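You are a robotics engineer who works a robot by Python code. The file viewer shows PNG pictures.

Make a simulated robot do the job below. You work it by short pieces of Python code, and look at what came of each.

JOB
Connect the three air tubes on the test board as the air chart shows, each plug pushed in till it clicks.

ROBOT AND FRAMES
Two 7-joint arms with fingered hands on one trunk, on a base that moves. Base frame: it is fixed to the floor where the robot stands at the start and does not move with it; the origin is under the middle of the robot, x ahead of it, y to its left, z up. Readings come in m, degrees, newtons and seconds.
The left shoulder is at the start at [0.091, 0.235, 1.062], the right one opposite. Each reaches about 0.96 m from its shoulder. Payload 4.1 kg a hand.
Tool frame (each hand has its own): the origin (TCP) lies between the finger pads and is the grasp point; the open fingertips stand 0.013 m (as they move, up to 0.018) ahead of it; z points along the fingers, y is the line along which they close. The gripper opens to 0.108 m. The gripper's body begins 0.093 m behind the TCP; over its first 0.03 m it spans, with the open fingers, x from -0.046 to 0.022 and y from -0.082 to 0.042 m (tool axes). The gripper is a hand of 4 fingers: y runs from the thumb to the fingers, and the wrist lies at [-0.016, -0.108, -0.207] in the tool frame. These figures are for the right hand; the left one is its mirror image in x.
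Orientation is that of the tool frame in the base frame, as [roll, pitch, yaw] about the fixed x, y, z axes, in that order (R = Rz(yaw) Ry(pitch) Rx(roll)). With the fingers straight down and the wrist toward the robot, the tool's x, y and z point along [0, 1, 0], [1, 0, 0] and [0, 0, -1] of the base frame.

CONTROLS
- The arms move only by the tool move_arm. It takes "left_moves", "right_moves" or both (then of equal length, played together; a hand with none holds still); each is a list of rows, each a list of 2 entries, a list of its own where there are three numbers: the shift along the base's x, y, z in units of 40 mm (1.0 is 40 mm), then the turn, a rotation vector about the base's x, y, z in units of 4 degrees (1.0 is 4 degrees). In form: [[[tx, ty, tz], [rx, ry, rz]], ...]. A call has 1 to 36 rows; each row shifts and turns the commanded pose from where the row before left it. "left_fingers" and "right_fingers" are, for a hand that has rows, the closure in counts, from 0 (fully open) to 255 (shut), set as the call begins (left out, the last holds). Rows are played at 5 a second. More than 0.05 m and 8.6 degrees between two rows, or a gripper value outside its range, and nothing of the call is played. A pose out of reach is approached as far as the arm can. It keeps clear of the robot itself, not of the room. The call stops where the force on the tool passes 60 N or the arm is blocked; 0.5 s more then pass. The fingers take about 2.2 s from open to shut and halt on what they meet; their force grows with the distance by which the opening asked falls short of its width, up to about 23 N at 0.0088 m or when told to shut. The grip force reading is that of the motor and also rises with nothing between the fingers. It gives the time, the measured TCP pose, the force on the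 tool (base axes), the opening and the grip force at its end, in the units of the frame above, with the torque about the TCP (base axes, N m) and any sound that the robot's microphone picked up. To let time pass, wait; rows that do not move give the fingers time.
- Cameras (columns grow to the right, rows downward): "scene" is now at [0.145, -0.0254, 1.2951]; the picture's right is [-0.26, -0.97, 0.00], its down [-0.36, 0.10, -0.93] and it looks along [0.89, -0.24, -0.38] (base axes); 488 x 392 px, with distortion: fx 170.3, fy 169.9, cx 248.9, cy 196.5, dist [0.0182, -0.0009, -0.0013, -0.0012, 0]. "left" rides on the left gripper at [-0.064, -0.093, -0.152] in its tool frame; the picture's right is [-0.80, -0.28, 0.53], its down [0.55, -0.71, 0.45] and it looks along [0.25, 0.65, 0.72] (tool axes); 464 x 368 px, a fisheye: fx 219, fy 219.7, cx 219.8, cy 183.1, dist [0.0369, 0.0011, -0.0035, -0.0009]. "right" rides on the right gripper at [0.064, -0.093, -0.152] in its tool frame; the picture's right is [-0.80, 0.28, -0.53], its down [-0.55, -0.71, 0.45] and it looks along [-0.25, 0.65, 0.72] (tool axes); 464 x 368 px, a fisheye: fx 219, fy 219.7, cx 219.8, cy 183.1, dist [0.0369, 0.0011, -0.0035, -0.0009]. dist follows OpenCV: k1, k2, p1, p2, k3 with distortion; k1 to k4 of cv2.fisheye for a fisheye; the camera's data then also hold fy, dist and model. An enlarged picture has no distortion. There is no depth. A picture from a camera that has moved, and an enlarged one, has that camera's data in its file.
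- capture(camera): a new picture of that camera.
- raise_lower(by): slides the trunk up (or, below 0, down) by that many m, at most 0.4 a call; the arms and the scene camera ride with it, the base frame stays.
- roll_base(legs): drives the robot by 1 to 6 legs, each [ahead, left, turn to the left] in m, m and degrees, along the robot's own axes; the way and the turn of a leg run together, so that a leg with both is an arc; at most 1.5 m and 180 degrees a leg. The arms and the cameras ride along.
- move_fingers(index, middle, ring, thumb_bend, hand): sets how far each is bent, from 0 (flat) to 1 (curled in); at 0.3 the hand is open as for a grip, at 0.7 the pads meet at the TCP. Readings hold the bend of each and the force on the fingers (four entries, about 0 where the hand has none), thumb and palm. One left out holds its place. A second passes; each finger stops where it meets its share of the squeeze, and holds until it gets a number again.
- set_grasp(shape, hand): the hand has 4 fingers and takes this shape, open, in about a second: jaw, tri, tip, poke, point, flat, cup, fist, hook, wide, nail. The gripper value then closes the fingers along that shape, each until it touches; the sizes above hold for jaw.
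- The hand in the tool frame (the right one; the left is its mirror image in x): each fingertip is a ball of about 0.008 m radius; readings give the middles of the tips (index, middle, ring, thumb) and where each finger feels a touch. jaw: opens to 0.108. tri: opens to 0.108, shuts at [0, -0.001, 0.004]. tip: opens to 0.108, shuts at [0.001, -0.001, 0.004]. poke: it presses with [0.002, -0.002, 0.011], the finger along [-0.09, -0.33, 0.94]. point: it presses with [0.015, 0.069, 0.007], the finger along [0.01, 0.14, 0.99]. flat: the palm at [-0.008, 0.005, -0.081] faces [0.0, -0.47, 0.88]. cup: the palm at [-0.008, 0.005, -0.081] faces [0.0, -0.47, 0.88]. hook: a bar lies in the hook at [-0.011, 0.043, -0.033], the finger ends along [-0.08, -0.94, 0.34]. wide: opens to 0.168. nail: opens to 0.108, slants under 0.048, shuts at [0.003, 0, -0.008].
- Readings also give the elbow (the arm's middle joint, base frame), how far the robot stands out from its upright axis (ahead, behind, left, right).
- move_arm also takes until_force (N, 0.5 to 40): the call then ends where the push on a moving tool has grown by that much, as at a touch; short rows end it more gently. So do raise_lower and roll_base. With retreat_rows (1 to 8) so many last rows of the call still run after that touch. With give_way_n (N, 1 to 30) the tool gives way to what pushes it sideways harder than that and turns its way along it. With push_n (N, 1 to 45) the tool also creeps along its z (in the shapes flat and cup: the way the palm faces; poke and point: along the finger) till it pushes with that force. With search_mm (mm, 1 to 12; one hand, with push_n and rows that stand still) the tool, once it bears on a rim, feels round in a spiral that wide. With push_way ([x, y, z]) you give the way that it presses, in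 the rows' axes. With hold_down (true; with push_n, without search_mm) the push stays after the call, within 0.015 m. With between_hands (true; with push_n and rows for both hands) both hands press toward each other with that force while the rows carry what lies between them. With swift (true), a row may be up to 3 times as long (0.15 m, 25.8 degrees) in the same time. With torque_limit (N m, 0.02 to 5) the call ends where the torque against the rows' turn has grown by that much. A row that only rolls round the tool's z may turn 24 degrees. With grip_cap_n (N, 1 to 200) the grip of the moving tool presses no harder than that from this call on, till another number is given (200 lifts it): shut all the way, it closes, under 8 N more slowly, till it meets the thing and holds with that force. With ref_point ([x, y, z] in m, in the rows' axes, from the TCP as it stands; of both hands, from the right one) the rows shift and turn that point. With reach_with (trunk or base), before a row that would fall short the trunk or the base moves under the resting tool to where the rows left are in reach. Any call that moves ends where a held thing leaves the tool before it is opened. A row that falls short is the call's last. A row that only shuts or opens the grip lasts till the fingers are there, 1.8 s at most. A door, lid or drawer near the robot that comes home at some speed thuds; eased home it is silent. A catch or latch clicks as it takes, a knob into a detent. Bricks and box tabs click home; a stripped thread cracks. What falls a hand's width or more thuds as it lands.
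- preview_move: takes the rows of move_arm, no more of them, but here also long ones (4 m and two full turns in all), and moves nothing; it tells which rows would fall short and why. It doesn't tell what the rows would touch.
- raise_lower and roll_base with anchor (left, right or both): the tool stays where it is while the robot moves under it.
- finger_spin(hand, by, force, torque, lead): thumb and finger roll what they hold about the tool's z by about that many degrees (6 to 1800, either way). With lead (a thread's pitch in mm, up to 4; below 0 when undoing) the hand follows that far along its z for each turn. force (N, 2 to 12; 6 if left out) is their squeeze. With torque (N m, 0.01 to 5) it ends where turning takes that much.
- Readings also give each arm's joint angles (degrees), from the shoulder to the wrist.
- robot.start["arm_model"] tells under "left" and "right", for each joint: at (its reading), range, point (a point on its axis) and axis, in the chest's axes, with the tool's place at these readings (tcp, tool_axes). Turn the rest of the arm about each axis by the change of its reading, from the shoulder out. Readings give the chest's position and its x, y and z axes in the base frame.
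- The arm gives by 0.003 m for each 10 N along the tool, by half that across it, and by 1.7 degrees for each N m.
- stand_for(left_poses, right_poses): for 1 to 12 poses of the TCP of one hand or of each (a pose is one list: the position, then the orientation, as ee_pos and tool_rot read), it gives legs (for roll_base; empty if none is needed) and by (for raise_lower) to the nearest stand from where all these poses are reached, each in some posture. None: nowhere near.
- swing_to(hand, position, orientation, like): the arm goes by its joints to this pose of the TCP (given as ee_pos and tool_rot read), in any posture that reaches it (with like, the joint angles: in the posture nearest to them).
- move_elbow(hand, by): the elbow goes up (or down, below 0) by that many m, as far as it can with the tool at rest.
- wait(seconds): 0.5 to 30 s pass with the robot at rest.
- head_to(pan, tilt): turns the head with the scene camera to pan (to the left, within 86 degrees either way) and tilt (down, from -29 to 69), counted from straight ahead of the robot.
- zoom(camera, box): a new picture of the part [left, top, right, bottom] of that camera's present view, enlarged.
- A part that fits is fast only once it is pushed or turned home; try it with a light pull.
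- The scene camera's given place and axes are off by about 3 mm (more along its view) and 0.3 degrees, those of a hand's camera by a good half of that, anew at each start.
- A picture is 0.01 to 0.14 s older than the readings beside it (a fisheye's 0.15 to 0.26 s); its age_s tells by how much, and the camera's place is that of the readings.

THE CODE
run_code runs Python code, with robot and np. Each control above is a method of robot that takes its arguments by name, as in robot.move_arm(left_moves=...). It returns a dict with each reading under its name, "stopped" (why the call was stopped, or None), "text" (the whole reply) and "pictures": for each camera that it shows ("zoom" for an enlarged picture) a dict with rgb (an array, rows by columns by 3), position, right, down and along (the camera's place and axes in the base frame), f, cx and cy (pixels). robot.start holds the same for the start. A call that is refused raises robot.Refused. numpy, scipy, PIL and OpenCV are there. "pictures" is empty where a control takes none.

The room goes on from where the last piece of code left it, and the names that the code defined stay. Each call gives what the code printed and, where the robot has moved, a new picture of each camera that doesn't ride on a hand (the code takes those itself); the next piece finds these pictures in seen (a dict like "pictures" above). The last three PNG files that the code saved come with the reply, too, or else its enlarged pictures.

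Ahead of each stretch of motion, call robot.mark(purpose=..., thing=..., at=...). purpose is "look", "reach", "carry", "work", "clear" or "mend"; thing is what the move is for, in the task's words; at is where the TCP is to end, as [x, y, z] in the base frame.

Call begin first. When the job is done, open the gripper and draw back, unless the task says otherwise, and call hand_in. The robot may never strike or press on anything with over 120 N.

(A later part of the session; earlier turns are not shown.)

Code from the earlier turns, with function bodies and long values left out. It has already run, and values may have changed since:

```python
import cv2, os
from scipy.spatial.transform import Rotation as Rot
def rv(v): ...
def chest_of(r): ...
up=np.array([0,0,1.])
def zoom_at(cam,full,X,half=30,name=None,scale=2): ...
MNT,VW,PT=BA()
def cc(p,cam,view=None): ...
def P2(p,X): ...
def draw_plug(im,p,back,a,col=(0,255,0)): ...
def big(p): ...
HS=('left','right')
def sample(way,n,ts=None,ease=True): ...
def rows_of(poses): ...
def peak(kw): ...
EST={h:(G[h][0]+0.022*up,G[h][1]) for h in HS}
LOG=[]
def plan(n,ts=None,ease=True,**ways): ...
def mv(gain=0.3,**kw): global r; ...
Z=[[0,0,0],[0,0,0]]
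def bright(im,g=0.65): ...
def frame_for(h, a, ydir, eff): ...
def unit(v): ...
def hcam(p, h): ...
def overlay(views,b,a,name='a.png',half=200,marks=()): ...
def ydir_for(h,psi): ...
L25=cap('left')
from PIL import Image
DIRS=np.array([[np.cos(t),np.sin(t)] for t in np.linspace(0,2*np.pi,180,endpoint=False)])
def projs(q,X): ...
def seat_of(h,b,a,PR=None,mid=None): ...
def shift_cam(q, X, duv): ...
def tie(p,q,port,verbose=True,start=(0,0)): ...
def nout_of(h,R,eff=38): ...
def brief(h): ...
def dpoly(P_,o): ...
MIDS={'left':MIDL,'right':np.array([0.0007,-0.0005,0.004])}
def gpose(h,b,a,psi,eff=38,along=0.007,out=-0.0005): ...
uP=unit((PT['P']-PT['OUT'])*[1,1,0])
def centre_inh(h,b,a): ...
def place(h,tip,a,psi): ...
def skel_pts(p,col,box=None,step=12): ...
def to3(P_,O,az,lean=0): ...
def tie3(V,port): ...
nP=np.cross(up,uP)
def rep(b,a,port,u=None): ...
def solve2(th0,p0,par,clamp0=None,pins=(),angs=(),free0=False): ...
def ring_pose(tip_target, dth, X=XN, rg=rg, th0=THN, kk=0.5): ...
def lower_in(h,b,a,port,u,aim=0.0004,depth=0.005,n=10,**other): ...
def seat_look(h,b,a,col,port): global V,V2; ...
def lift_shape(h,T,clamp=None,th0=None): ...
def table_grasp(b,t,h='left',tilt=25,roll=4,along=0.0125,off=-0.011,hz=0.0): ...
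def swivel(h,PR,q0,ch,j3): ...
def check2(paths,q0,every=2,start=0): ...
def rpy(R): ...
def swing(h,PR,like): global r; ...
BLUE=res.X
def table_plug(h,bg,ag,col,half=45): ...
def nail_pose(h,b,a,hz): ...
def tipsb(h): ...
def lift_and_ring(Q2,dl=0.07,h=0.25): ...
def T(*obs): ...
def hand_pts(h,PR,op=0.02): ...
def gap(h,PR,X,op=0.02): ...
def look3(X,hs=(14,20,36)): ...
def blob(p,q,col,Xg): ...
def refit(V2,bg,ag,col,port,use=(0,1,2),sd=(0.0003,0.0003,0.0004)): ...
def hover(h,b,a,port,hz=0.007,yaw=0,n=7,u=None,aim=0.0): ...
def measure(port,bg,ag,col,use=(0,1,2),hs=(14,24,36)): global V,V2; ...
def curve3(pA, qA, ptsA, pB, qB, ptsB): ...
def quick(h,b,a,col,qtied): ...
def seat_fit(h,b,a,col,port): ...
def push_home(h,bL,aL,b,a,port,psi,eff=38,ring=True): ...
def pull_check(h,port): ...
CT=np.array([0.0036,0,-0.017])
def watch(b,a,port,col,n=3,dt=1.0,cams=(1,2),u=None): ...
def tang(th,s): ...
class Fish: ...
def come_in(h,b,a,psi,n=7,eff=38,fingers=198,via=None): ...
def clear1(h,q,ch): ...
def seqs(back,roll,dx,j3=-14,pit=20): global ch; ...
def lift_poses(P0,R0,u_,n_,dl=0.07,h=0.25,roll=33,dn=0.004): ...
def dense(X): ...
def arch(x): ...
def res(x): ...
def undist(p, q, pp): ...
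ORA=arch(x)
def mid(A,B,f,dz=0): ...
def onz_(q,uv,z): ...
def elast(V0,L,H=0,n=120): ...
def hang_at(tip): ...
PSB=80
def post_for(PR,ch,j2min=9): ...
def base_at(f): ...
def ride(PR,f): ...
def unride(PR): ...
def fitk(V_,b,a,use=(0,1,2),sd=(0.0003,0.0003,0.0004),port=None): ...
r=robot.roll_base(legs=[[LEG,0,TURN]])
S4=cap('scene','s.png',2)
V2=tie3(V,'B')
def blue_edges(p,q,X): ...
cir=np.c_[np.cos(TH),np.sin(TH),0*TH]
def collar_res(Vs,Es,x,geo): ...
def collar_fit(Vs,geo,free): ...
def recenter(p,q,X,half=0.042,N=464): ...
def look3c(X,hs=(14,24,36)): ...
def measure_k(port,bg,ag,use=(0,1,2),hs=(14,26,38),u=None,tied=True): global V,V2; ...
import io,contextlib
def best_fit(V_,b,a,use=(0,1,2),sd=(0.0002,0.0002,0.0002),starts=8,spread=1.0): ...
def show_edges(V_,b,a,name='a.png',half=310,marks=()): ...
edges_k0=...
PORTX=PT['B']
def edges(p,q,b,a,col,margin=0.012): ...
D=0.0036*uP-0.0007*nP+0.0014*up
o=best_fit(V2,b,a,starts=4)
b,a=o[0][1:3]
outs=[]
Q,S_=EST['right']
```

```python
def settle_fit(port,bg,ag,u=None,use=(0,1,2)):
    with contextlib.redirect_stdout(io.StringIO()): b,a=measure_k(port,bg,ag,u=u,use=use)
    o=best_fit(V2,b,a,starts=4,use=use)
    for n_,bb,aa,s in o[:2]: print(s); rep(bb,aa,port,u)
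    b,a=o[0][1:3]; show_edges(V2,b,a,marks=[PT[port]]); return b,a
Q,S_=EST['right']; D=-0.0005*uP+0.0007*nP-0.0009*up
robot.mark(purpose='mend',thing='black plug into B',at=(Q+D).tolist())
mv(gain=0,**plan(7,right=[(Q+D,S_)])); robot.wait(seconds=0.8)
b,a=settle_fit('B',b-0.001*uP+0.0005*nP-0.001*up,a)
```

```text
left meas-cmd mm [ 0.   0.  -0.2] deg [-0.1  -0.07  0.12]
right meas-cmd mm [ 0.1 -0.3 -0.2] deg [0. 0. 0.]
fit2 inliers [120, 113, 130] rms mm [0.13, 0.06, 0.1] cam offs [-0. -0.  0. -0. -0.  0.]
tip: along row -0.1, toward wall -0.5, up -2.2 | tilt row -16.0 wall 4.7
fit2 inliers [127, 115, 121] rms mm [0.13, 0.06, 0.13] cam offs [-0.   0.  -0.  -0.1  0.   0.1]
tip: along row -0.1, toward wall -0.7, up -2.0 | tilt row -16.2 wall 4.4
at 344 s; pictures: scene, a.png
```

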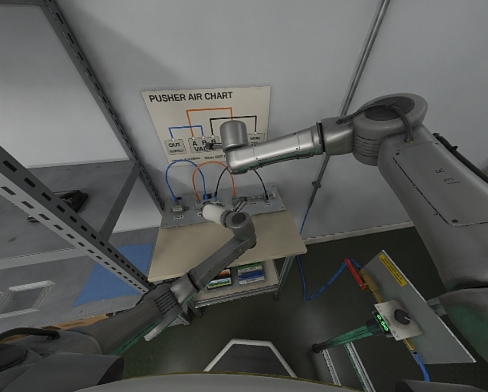

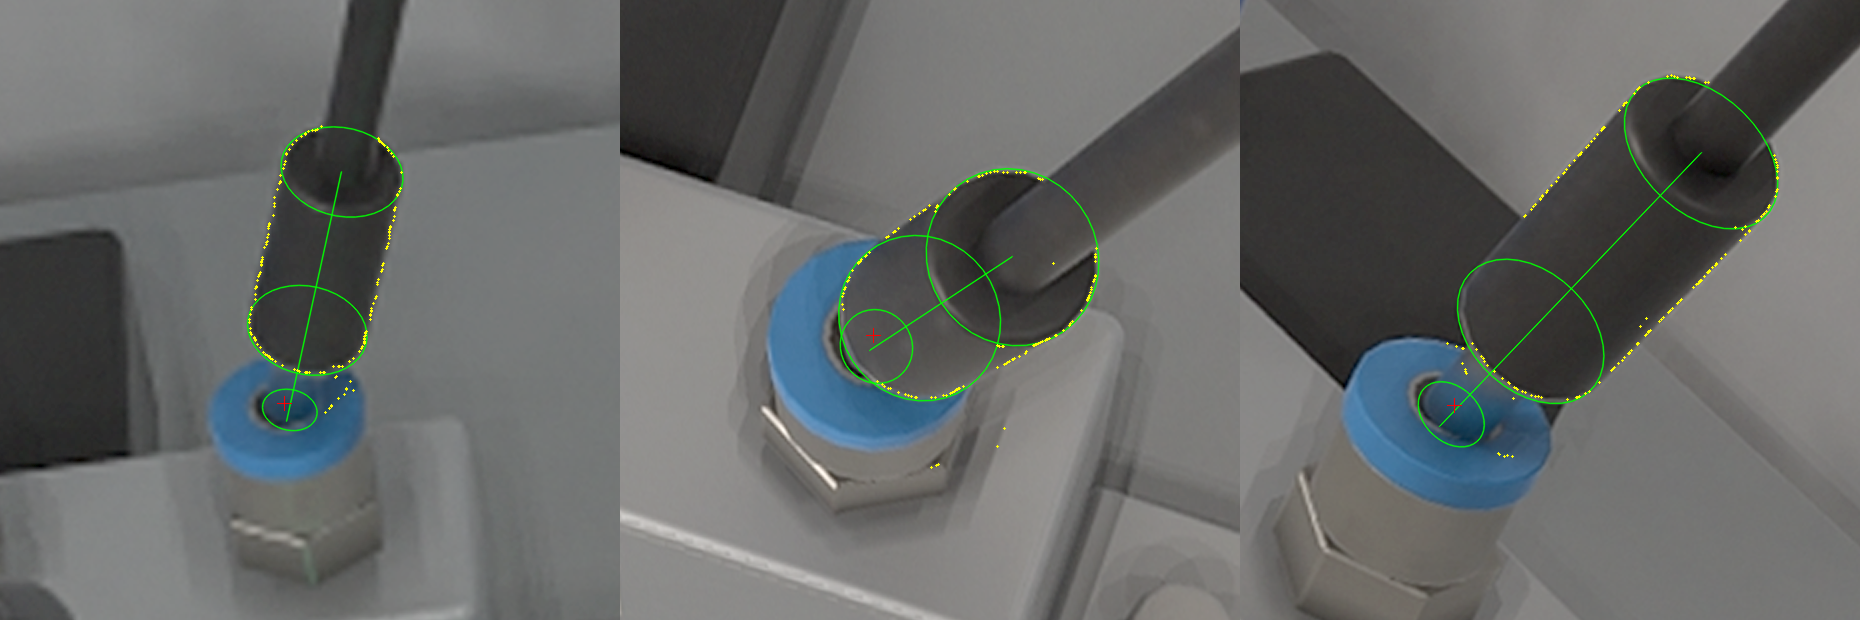

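```python
Q,S_=EST['right']; D=0.0003*uP+0.0005*nP-0.0035*up
robot.mark(purpose='carry',thing='black plug into B',at=(Q+D).tolist())
mv(gain=0,**plan(6,right=[(Q+D,S_)]))
b,a=settle_fit('B',b-0.001*up,a)
```

```text
left meas-cmd mm [ 0.   0.  -0.2] deg [-0.1  -0.07  0.12]
right meas-cmd mm [-1.4  0.2 -0.2] deg [0. 0. 0.]
fit2 inliers [98, 103, 92] rms mm [0.14, 0.07, 0.15] cam offs [ 0.2  0.1 -0.  -0.2 -0.1 -0.1]
tip: along row -0.7, toward wall -0.3, up -2.1 | tilt row -15.2 wall 2.7
fit2 inliers [105, 97, 83] rms mm [0.14, 0.08, 0.18] cam offs [ 0.2  0.  -0.  -0.2 -0.2 -0. ]
tip: along row -0.7, toward wall -0.2, up -2.3 | tilt row -15.2 wall 2.7
at 346 s; pictures: scene, a.png
```

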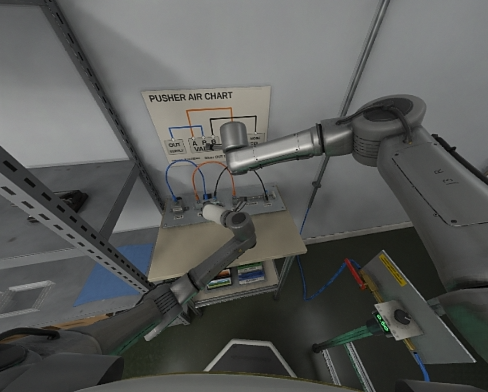

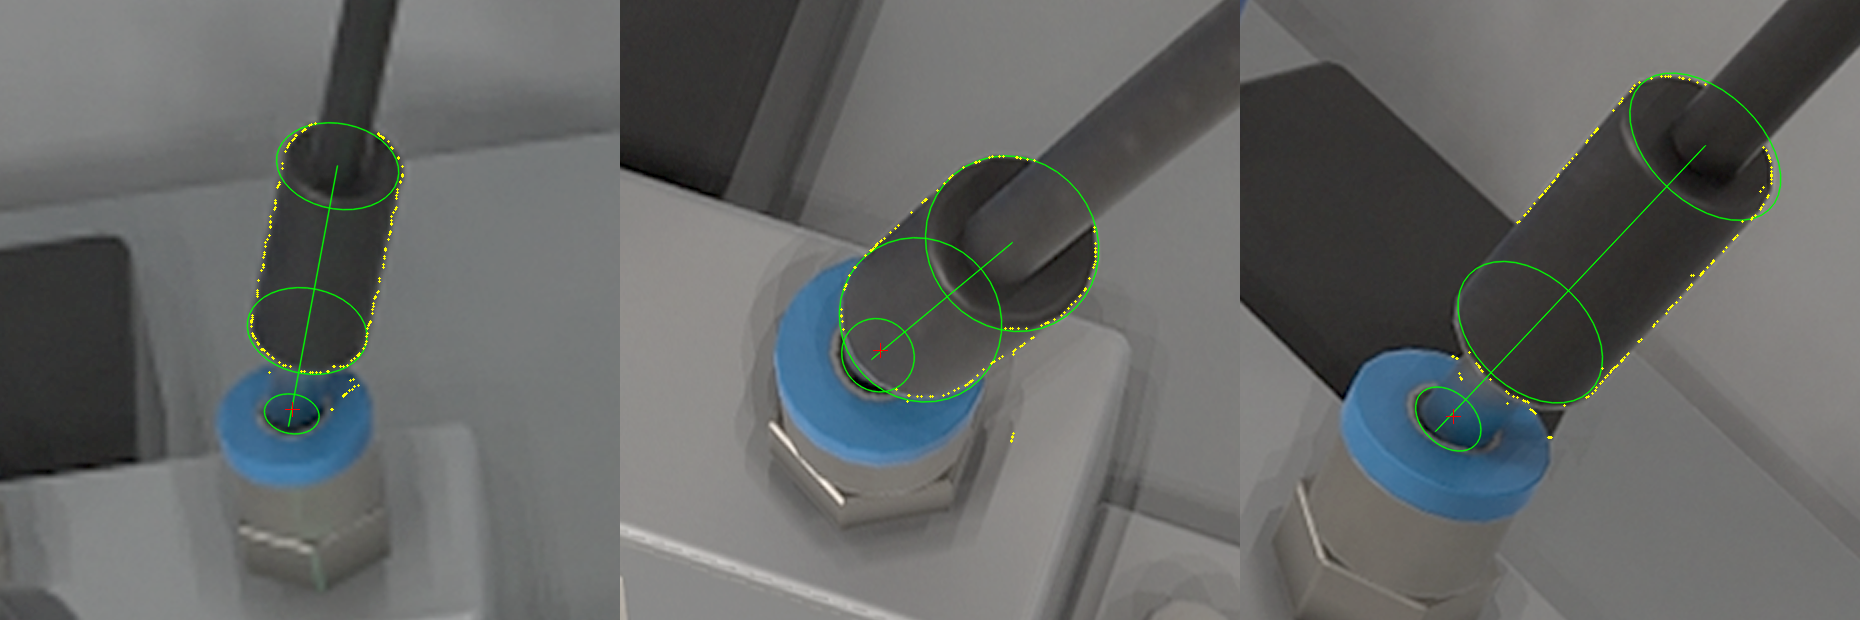

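```python
b,a=settle_fit('B',b+0.0007*a,unit(a+0.02*nP-0.015*uP))
ch=chest_of(r); q0={h:np.array(r[h+'_joint angles']) for h in HS}
G=gpose('left',b,a,PSB,along=0.009,out=0.0003); print(G[0],EST['left'][0],np.degrees(Rot.from_matrix(G[1]@EST['left'][1].T).as_rotvec()))
nin=nout_of('left',G[1]); via=[(G[0]-0.03*nin+0.002*up,G[1])]
path=sample([EST['left']]+via+[G],9); check2({'left':path},q0,3)
print([ (gap('left',p_,BLUE,0.02)[0],gap('left',p_,ORA,0.02)[0]) for p_ in path[::3]])
```

```text
fit2 inliers [82, 71, 73] rms mm [0.21, 0.17, 0.18] cam offs [-1.5 -0.5  0.7  0.7  0.3  0.6]
tip: along row -1.9, toward wall -0.2, up -2.3 | tilt row -15.5 wall 2.7
fit2 inliers [49, 69, 105] rms mm [0.3, 0.19, 0.12] cam offs [-1.3 -0.4  0.6  0.6  0.3  0.5]
tip: along row -1.0, toward wall -0.2, up -2.5 | tilt row -13.7 wall 2.4
[ 1.37   -0.0122  0.9438] [ 1.2842 -0.0088  0.9646] [1.3962 2.2292 0.1158]
3 arms 0.081 cam-fing | L 0.056 wrist-edge | R 0.214 upper-pole [  29.   12.  -45.   82.  -44. -102.  145.] [ 98.  24. -97.  90.  52. -73. 105.]
6 arms 0.050 cam-fing | L 0.072 wrist-edge | R 0.214 upper-pole [ 33.  12. -46.  74. -39. -99. 148.] [ 98.  24. -97.  90.  52. -73. 105.]
9 arms 0.039 cam-fing | L 0.081 wrist-edge | R 0.214 upper-pole [ 35.  12. -46.  71. -38. -97. 149.] [ 98.  24. -97.  90.  52. -73. 105.]
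[(0.075, 0.093), (0.044, 0.071), (0.019, 0.055), (0.013, 0.049)]
at 346 s; pictures: a.png
```

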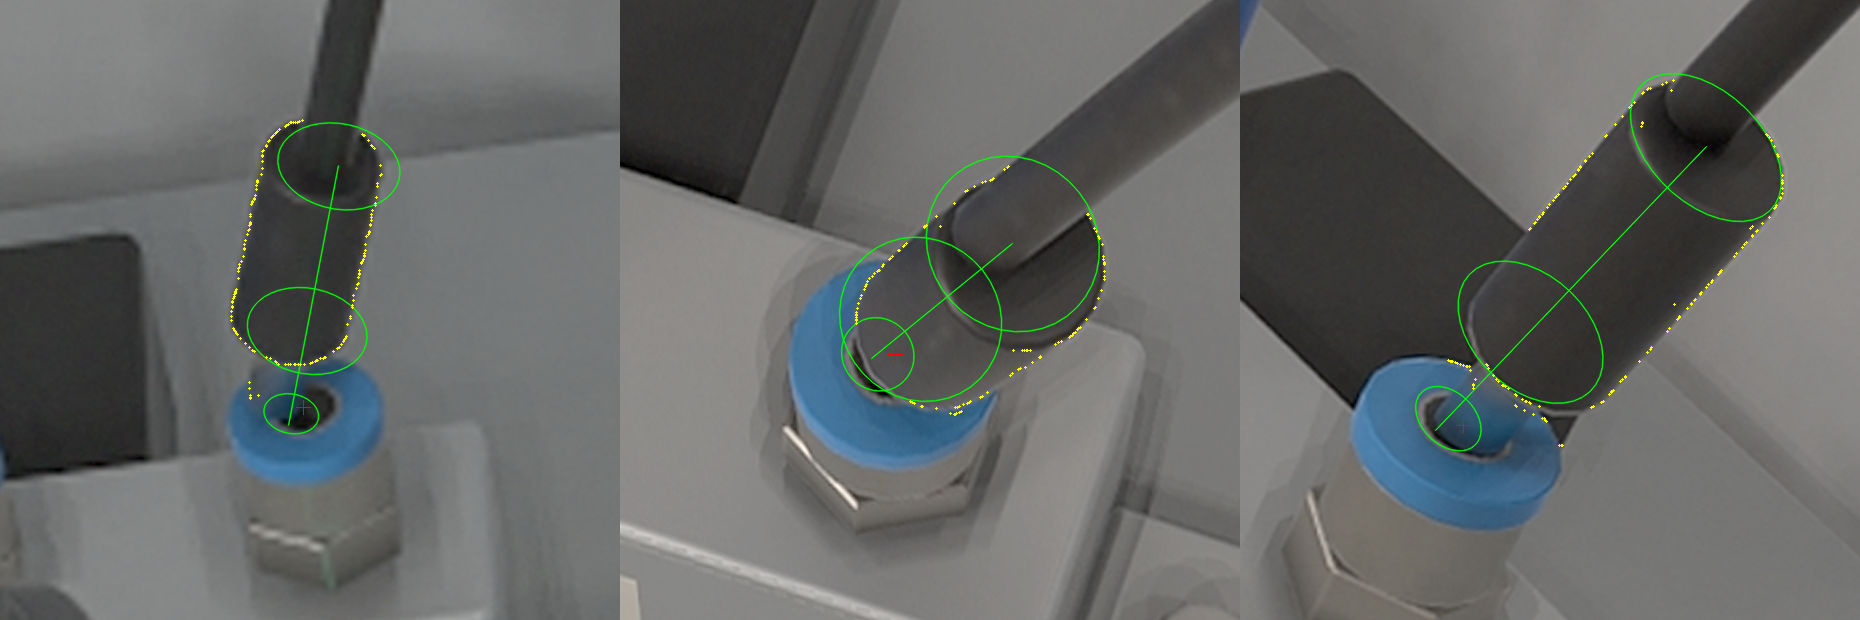

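```python
r=robot.wait(seconds=0.6); LOG.append(r)
b,a=settle_fit('B',b-0.001*uP+0.001*up,a); print(r['t'])
```

```text
fit2 inliers [117, 102, 118] rms mm [0.13, 0.09, 0.1] cam offs [ 0. -0. -0. -0. -0.  0.]
tip: along row -3.9, toward wall 0.3, up -1.1 | tilt row -16.0 wall 3.7
fit2 inliers [126, 96, 112] rms mm [0.12, 0.1, 0.12] cam offs [ 0.   0.1 -0.1 -0.   0.1  0. ]
tip: along row -3.9, toward wall 0.2, up -0.7 | tilt row -16.0 wall 3.7
347.0
at 347 s; pictures: scene, a.png
```

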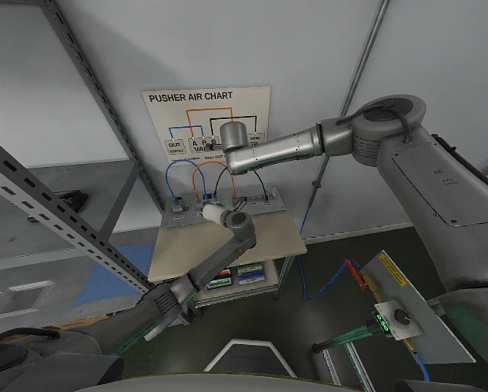

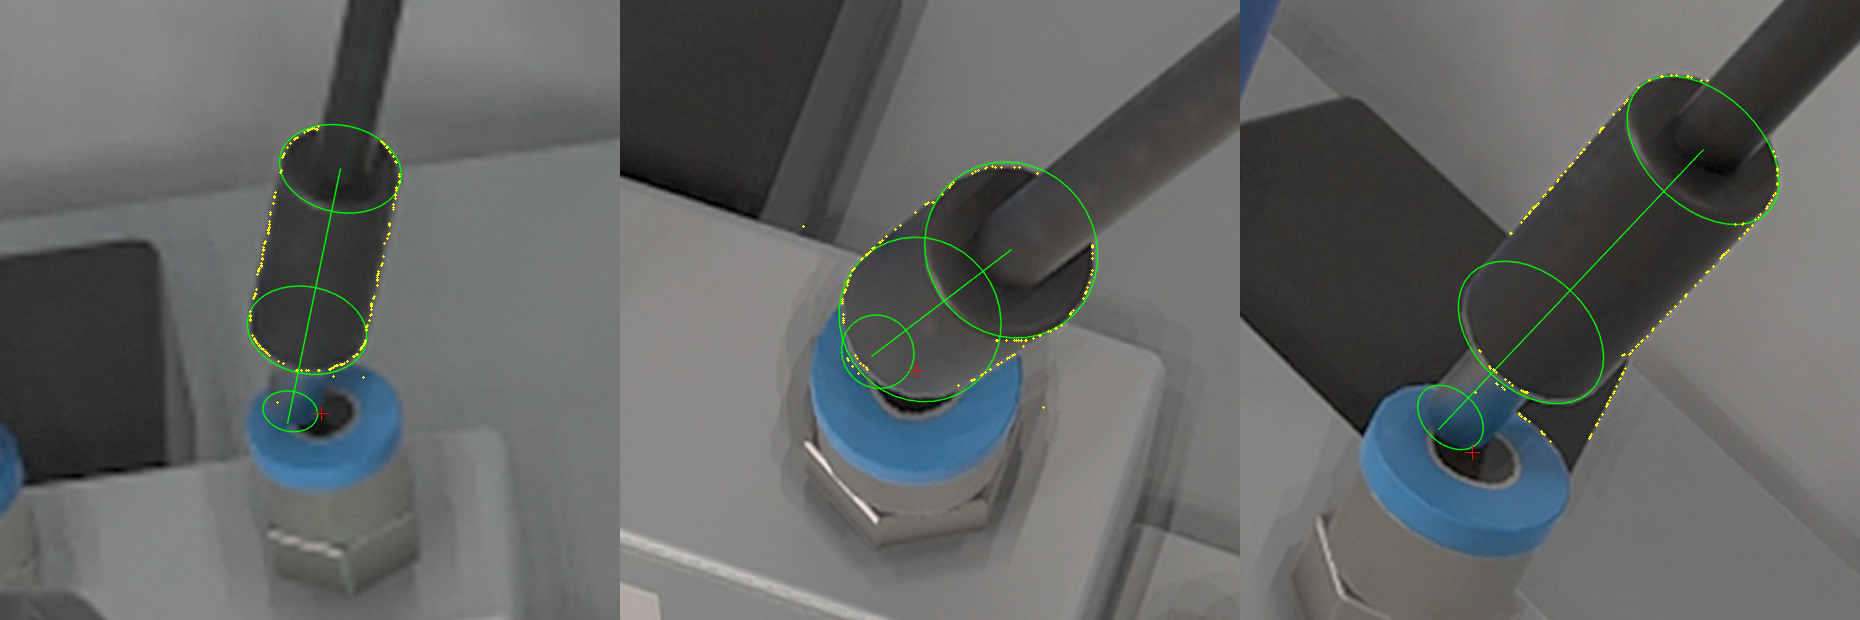

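```python
Q,S_=EST['right']; D=0.0031*uP-0.0005*nP
bE=b+0.0038*uP-0.0006*nP-0.0011*up
G=gpose('left',bE,a,PSB,along=0.009,out=0.0003); nin=nout_of('left',G[1]); Lpre=(G[0]-0.04*nin+0.002*up,G[1])
robot.mark(purpose='mend',thing='black plug into B',at=(Q+D).tolist())
mv(gain=0,**plan(9,right=[(Q+D,S_)],left=[Lpre])); r=robot.wait(seconds=0.8); LOG.append(r)
b,a=settle_fit('B',bE,a)
```

```text
left meas-cmd mm [-0.5  0.3  0.4] deg [-0.51 -0.19  0.03]
right meas-cmd mm [ 0.  -0.2 -1.6] deg [0. 0. 0.]
fit2 inliers [134, 96, 90] rms mm [0.12, 0.1, 0.15] cam offs [ 0.1  0.1 -0.  -0.1  0.  -0.1]
tip: along row -2.7, toward wall -0.4, up -0.8 | tilt row -17.3 wall 3.8
fit2 inliers [130, 94, 92] rms mm [0.12, 0.1, 0.15] cam offs [ 0.1  0.1 -0.  -0.1 -0.  -0.1]
tip: along row -2.8, toward wall -0.4, up -0.8 | tilt row -17.3 wall 3.7
at 350 s; pictures: scene, a.png
```

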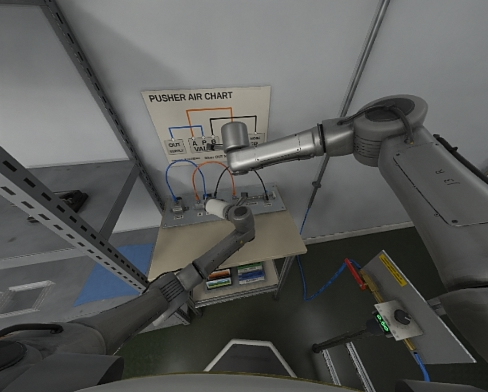

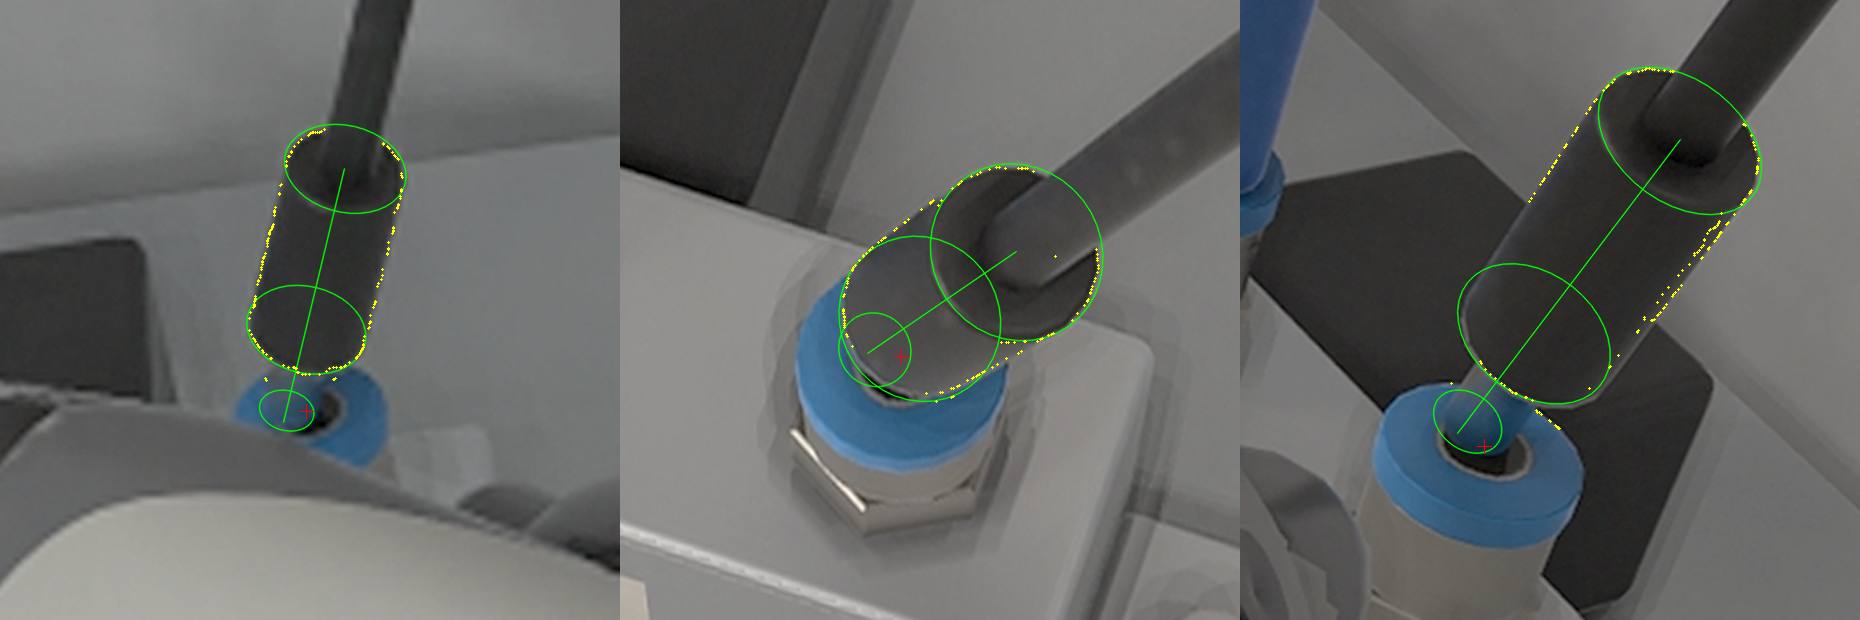

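```python
Q,S_=EST['right']; D=-0.0013*uP+0.0003*nP+0.0018*up
aE=unit(-np.sin(np.radians(16.2))*uP+np.sin(np.radians(4.2))*nP-0.957*up); bE=PT['B']-0.0002*uP-0.0003*nP-0.002*up-0.04*aE
G=gpose('left',bE,aE,PSB,along=0.009,out=0.0003)
robot.mark(purpose='reach',thing='black plug at B',at=G[0].tolist())
mv(gain=0,**plan(8,right=[(Q+D,S_)],left=[G]),left_fingers=198); brief('left')
r=robot.wait(seconds=0.5); LOG.append(r)
V=look3c(bE+0.02*aE,hs=(14,26,40)); V2=tie3(V,'B')
Image.fromarray(np.hstack([bright(big(p_))[150:780,150:780] for p_,_ in V])).save('b.png')
o=best_fit(V2,bE,aE,use=(1,2),starts=6,sd=(0.002,0.0003,0.0003))
for n_,bb,aa,s in o[:3]: print(s); rep(bb,aa,'B')
b,a=o[0][1:3]; show_edges(V2,b,a,marks=[PT['B']])
```

```text
left meas-cmd mm [-0.9  0.5 -0.6] deg [-0.08 -0.17  0.32]
right meas-cmd mm [-0.2 -0.9 -2. ] deg [0. 0. 0.]
  t 352.4 left pos [1.3684, -0.0139, 0.9432] F [-0.4, 0.4, 0.8] w 0.0236 grip 0.1 touch None | None []
tie B shift mm [-1.33 -0.41] inl [116, 338] mean d [0.03, -0.05]
fit2 inliers [94, 33] rms mm [0.07, 0.13] cam offs [ 0.1 -0.1 -0.2 -0. ]
tip: along row -0.1, toward wall -1.0, up 0.3 | tilt row -16.0 wall 6.0
fit2 inliers [96, 29] rms mm [0.07, 0.18] cam offs [-0.   0.   0.1  0. ]
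tip: along row 0.0, toward wall -0.7, up 0.4 | tilt row -16.0 wall 6.2
fit2 inliers [97, 27] rms mm [0.06, 0.16] cam offs [ 0.1 -0.1 -0.2 -0. ]
tip: along row -0.2, toward wall -1.1, up 0.2 | tilt row -16.2 wall 5.7
at 353 s; pictures: scene, b.png, a.png
```

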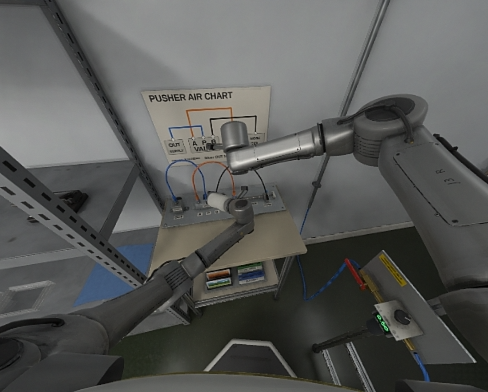

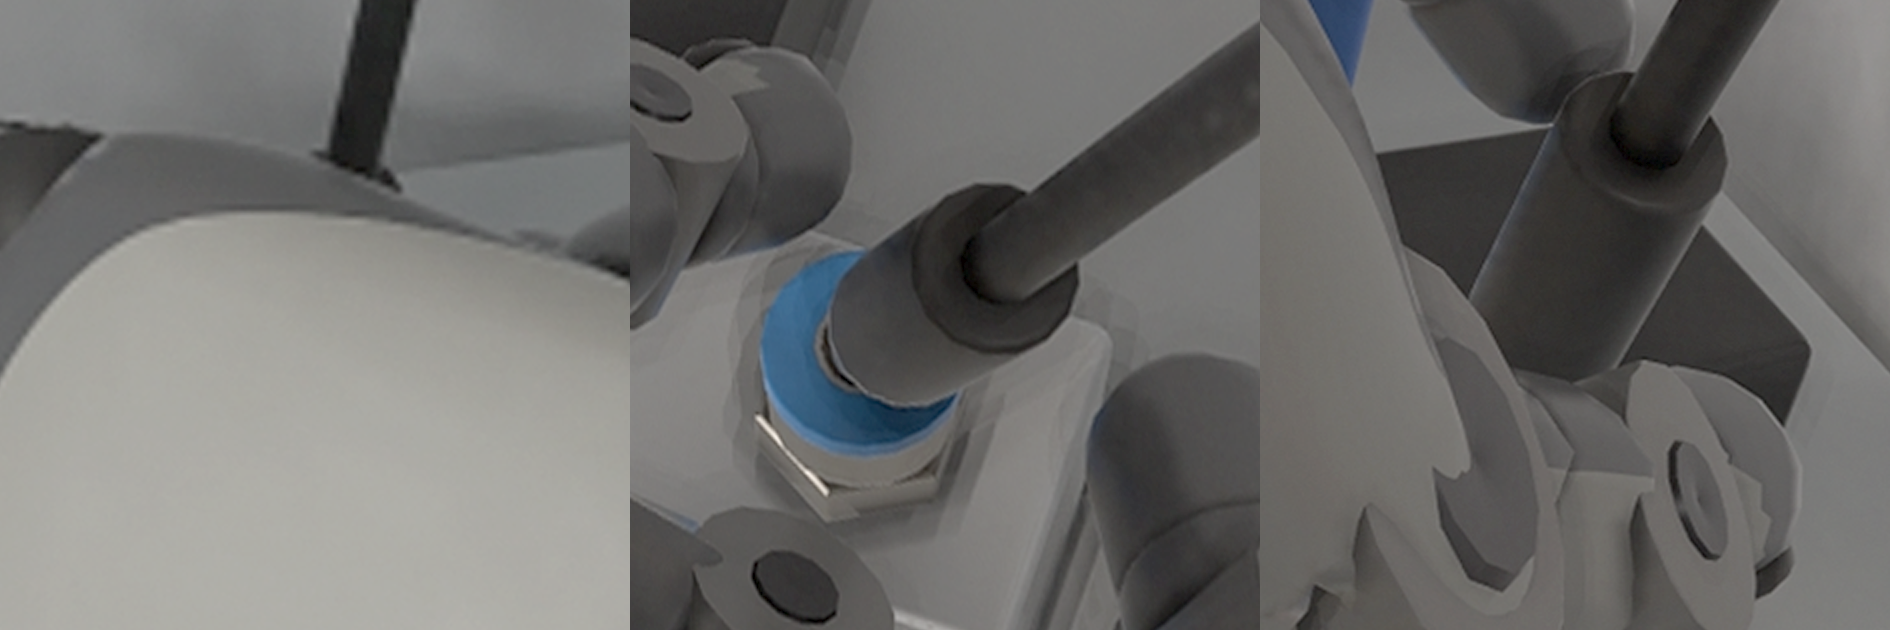

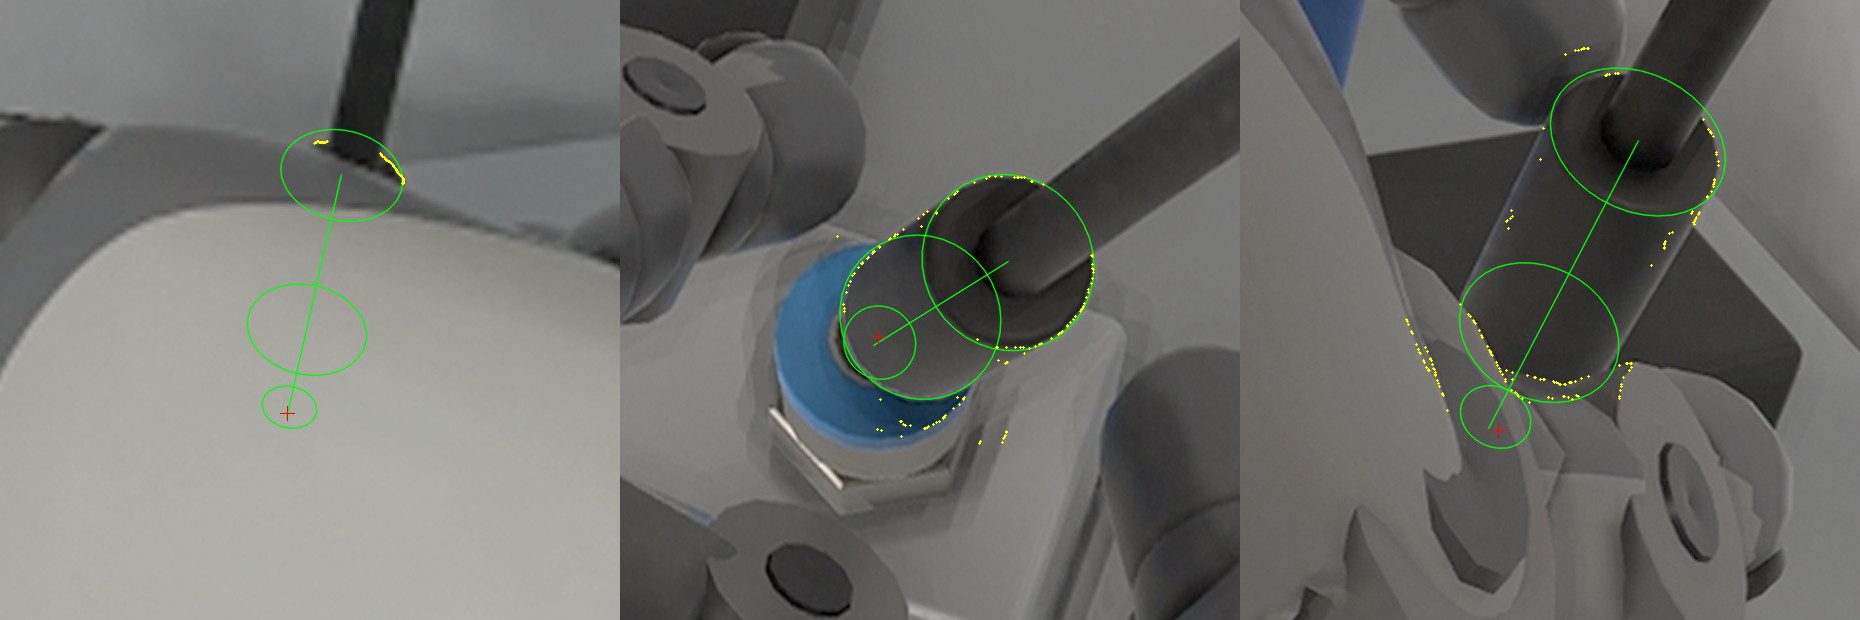

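```python
def shifted(v,X,mm): p_,q_=v; return p_,shift_cam(q_,X,np.array(mm)*1e-3*2*q_['f']/np.linalg.norm(X-q_['position']))
V2=[shifted(V[0],PT['B'],(0.12,0.0)),V2[1],shifted(V[2],PT['B'],(-0.5,-1.6))]
o=best_fit(V2,bE,aE,use=(0,1,2),starts=6,sd=(0.0002,0.0002,0.0008))
for n_,bb,aa,s in o[:3]: print(s); rep(bb,aa,'B')
b,a=o[0][1:3]
out=[]
for k,(p_,q_) in enumerate(V2):
    im=bright(big(p_)); draw_plug(im,q_,b,a); P_l,R_l=EST['left']
    for t in ([-0.0012,0.0198,0.004],[0,-0.0200,0.003]):
        X=P_l+R_l@np.array(t); cv2.circle(im,tuple(np.int32(P2(q_,X))),int(0.008*2*q_['f']/np.linalg.norm(X-q_['position'])),(255,0,0),1,cv2.LINE_AA)
    out.append(im[100:828,100:828] if k else im[100:828,264:664])
Image.fromarray(np.hstack(out)).save('a.png'); print(r['left_fingertips']); print(seat_of('left',b,a,mid=MIDS['left']))
```

```text
fit2 inliers [53, 93, 43] rms mm [0.07, 0.07, 0.17] cam offs [ 0.   0.  -0.  -0.   0.1  0.1]
tip: along row -0.2, toward wall -0.1, up -1.4 | tilt row -16.2 wall 6.1
fit2 inliers [53, 97, 29] rms mm [0.07, 0.06, 0.2] cam offs [ 0.   0.  -0.   0.   0.6  0.3]
tip: along row -0.2, toward wall -0.3, up -1.4 | tilt row -16.3 wall 5.7
fit2 inliers [53, 88, 37] rms mm [0.07, 0.07, 0.18] cam offs [ 0.   0.  -0.  -0.   0.1  0.1]
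tip: along row -0.0, toward wall 0.1, up -1.4 | tilt row -16.0 wall 6.4
[[-0.0014, 0.02, 0.0043], [0.0102, -0.0046, -0.0509], [0.0273, -0.0081, -0.0598], [0.0014, -0.021, 0.0025]]
{'along': np.float64(9.6), 'out': np.float64(-0.5), 'y': np.float64(0.0), 'eff': np.float64(39.9), 'roll': np.float64(0.3)}
at 353 s; pictures: a.png
```

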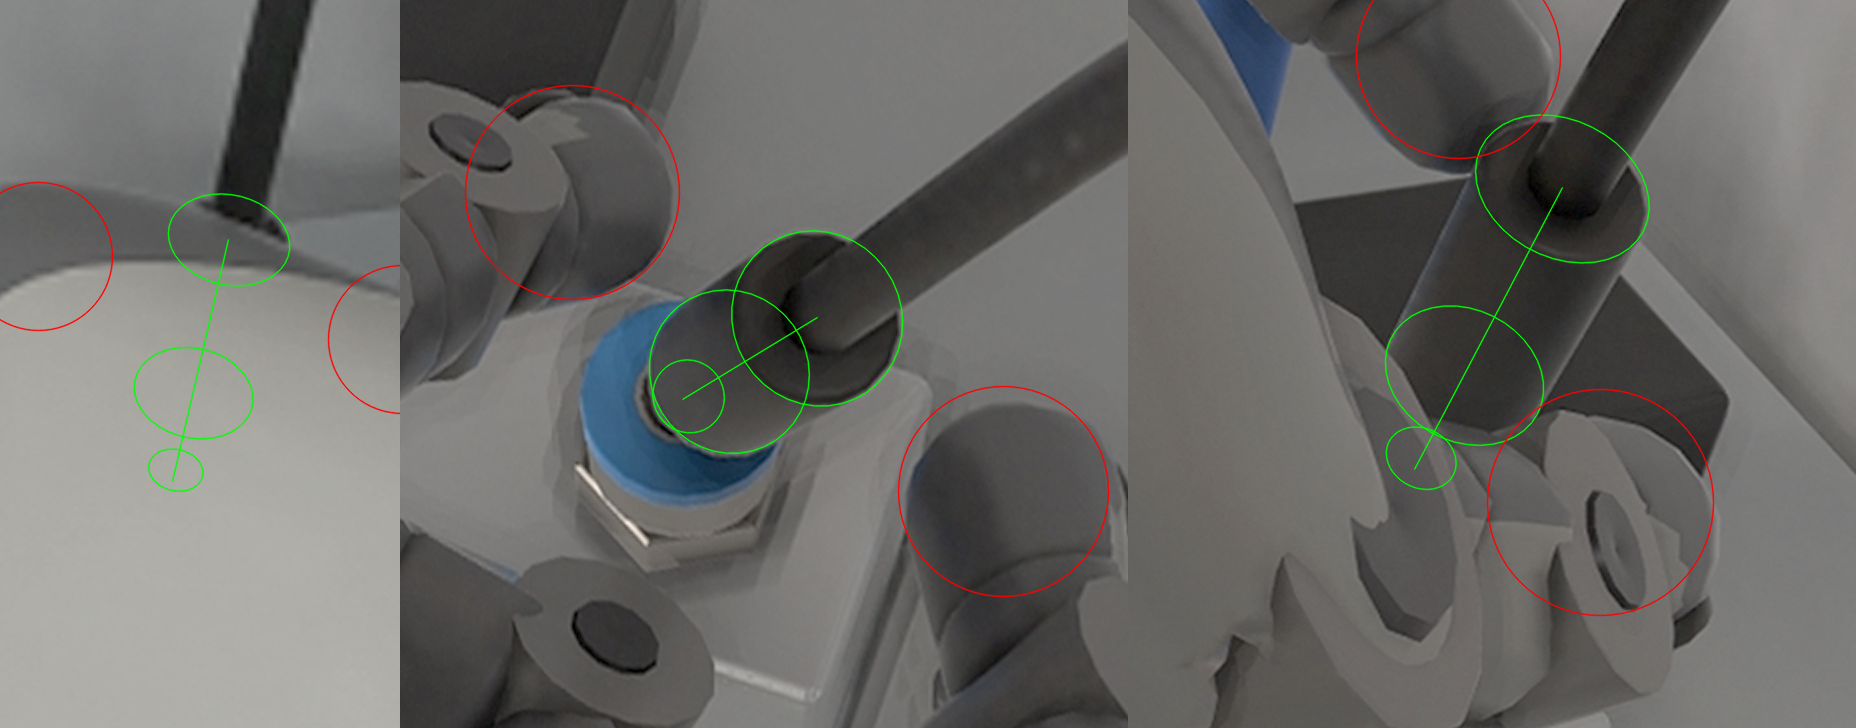

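```python
P_l,R_l=EST['left']; nin=nout_of('left',R_l); Gc=(P_l+0.0008*nin,R_l)
robot.mark(purpose='reach',thing='black plug at B',at=Gc[0].tolist())
mv(gain=0,left_moves=rows_of([(P_l,R_l),Gc])+[Z]*2,left_fingers=255,grip_cap_n=8); brief('left'); print(r['left_fingertips'][::3])
V=look3c(b+0.02*a,hs=(14,26,40)); V2=[shifted(V[0],PT['B'],(0.12,0.0)),(V[1][0],tie(*V[1],'B')[0]),shifted(V[2],PT['B'],(-0.5,-1.6))]
o=best_fit(V2,b,a,use=(0,1,2),starts=4,sd=(0.0002,0.0002,0.0008))
for n_,bb,aa,s in o[:3]: print(s); rep(bb,aa,'B')
b1_,a1_=o[0][1:3]; show_edges(V2,b1_,a1_,marks=[PT['B']])
```

```text
left meas-cmd mm [-0.1  1.2 -1.6] deg [-0.01 -0.31  0.27]
right meas-cmd mm [-0.2 -0.9 -1.9] deg [0. 0. 0.]
  t 354.8 left pos [1.37, -0.0132, 0.9422] F [-0.4, -0.2, 0.2] w 0.0085 grip 8.3 touch [[-0.0015, 0.0049, 0.0036], None, None, [-0.0011, -0.0077, 0.0023]] | None []
[[-0.0015, 0.0102, 0.0045], [-0.0002, -0.0143, 0.0036]]
tie B shift mm [-1.36 -0.4 ] inl [112, 183] mean d [0.01, -0.06]
fit2 inliers [63, 51, 27] rms mm [0.07, 0.11, 0.18] cam offs [ 0.1  0.  -0.1 -0.1 -0.3 -0. ]
tip: along row -4.5, toward wall -2.9, up 0.4 | tilt row -28.3 wall 0.9
fit2 inliers [52, 51, 37] rms mm [0.09, 0.1, 0.19] cam offs [ 0.1  0.1 -0.1 -0.1 -0.2 -0.2]
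tip: along row -4.4, toward wall -3.4, up 0.6 | tilt row -28.1 wall 0.3
fit2 inliers [65, 42, 20] rms mm [0.05, 0.13, 0.21] cam offs [ 0.   0.1  0.  -0.  -0.1 -0.9]
tip: along row -1.5, toward wall -0.0, up -1.1 | tilt row -23.0 wall 5.3
at 355 s; pictures: scene, a.png
```

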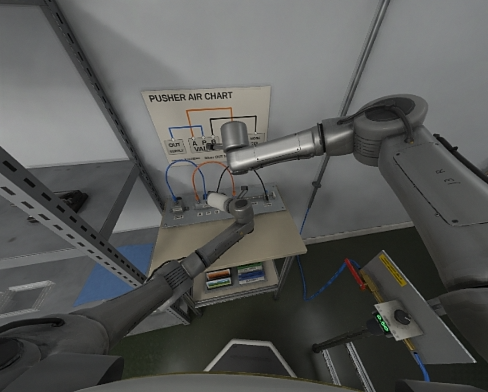

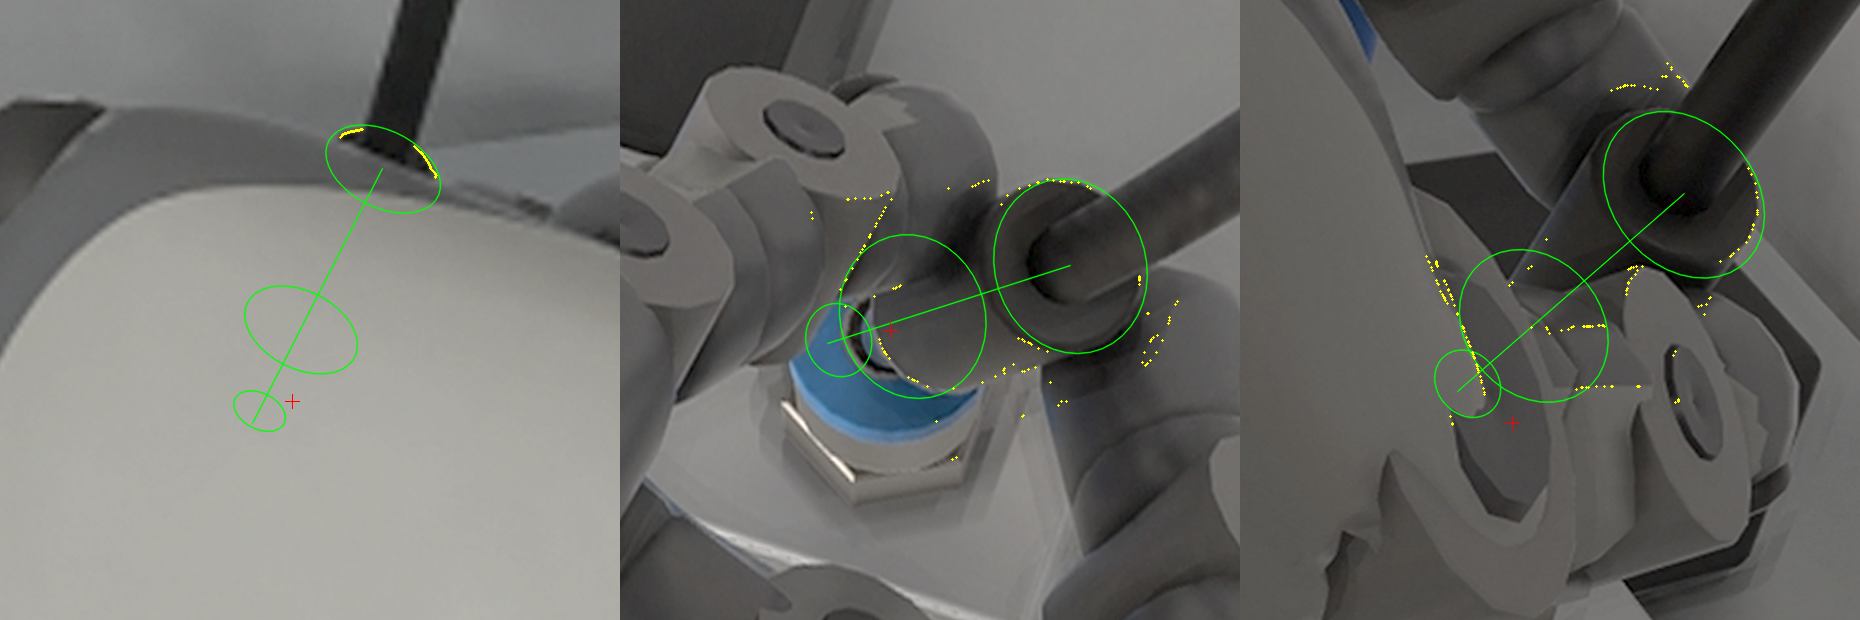

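```python
def feed_in(port,bk,tip,psi,mid_t,depth=0.0085,ringdz=0.010,n=8,ring_lat=1.0,uf=6):
    h='left'; a0=unit(tip-bk); g0=bk+0.0095*a0; Lg=np.linalg.norm(tip-g0); P_l,R_l=EST[h]; Gm=P_l+R_l@mid_t
    Rv=frame_for(h,-up,ydir_for(h,psi),38); w=Rot.from_matrix(Rv@R_l.T).as_rotvec(); wa=np.cross(a0,-up); wa=unit(wa)*np.arcsin(np.linalg.norm(wa))
    d0=PT[port][2]-tip[2]; fs=np.interp(np.linspace(0,1,n+1),[0,0.12,0.5,0.75,1],[0,0.1,0.72,1,1]); ds=np.interp(np.linspace(0,1,n+1),[0,0.25,0.5,0.75,1],[d0,d0+0.0005,d0+0.0014,d0+0.0036,depth])
    Lp=[];Rp=[]; Q,S_=EST['right']
    for f,d in zip(fs,ds):
        t=tip+(PT[port]-tip)*f; t[2]=PT[port][2]-d; g=t-Lg*(rv(wa*f)@a0); Rr=rv(w*f)@R_l
        Lp.append((Gm+g-g0-Rr@mid_t,Rr)); Rp.append((Q+ring_lat*(g-g0)*[1,1,0]-ringdz*up*(d-d0)/(depth-d0),S_))
    kw={'left_moves':rows_of(Lp),'right_moves':rows_of(Rp)}; print(peak(kw),'grip point moves',((g-g0)*1000).round(1))
    robot.mark(purpose='work',thing='push black plug into '+port,at=(Lp[-1][0]-(0.015-depth)*up).tolist())
    mv(gain=0,**kw,until_force=uf); brief(h); print(r['left_fingertips'][::3],r['left_finger forces'])
bk=PT['B']+0.0142*uP-0.0036*nP+0.0356*up; tipE=PT['B']-0.0004*uP-0.0015*up
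feed_in('B',bk,tipE,PSB,np.array([-0.001,-0.0016,0.004]))
bV=PT['B']+(0.04-0.0085)*up
V=look3c(bV-0.02*up,hs=(14,26,40)); V2=[shifted(V[0],PT['B'],(0.12,0.0)),(V[1][0],tie(*V[1],'B')[0]),(V[2][0],tie(*V[2],'B')[0])]
overlay(V2,bV,-up,'a.png',310,marks=[PT['B']])
```

```text
{'left_moves': (np.float64(2.4), np.float64(3.4)), 'right_moves': (np.float64(2.4), np.float64(0.0))} grip point moves [ 1.7 11.  -4.8]
left meas-cmd mm [-0.6 -1.3  0.9] deg [-0.15 -0.39  0.14]
right meas-cmd mm [ 0.1 -0.7 -2.1] deg [0. 0. 0.]
  t 356.9 left pos [1.3712, -0.0042, 0.9397] F [-0.6, -0.7, 5.5] w 0.0086 grip 7.9 touch [[-0.0011, 0.005, 0.0034], None, None, [0.0003, -0.0078, 0.0039]] | None []
[[-0.0015, 0.0102, 0.0045], [-0.0002, -0.0143, 0.0036]] [7.6, 0.0, 0.0, 0.0, 8.3, 0.0]
tie B shift mm [-0.76 -1.03] inl [72, 287] mean d [0.18, -0.05]
at 357 s; pictures: scene, a.png
```

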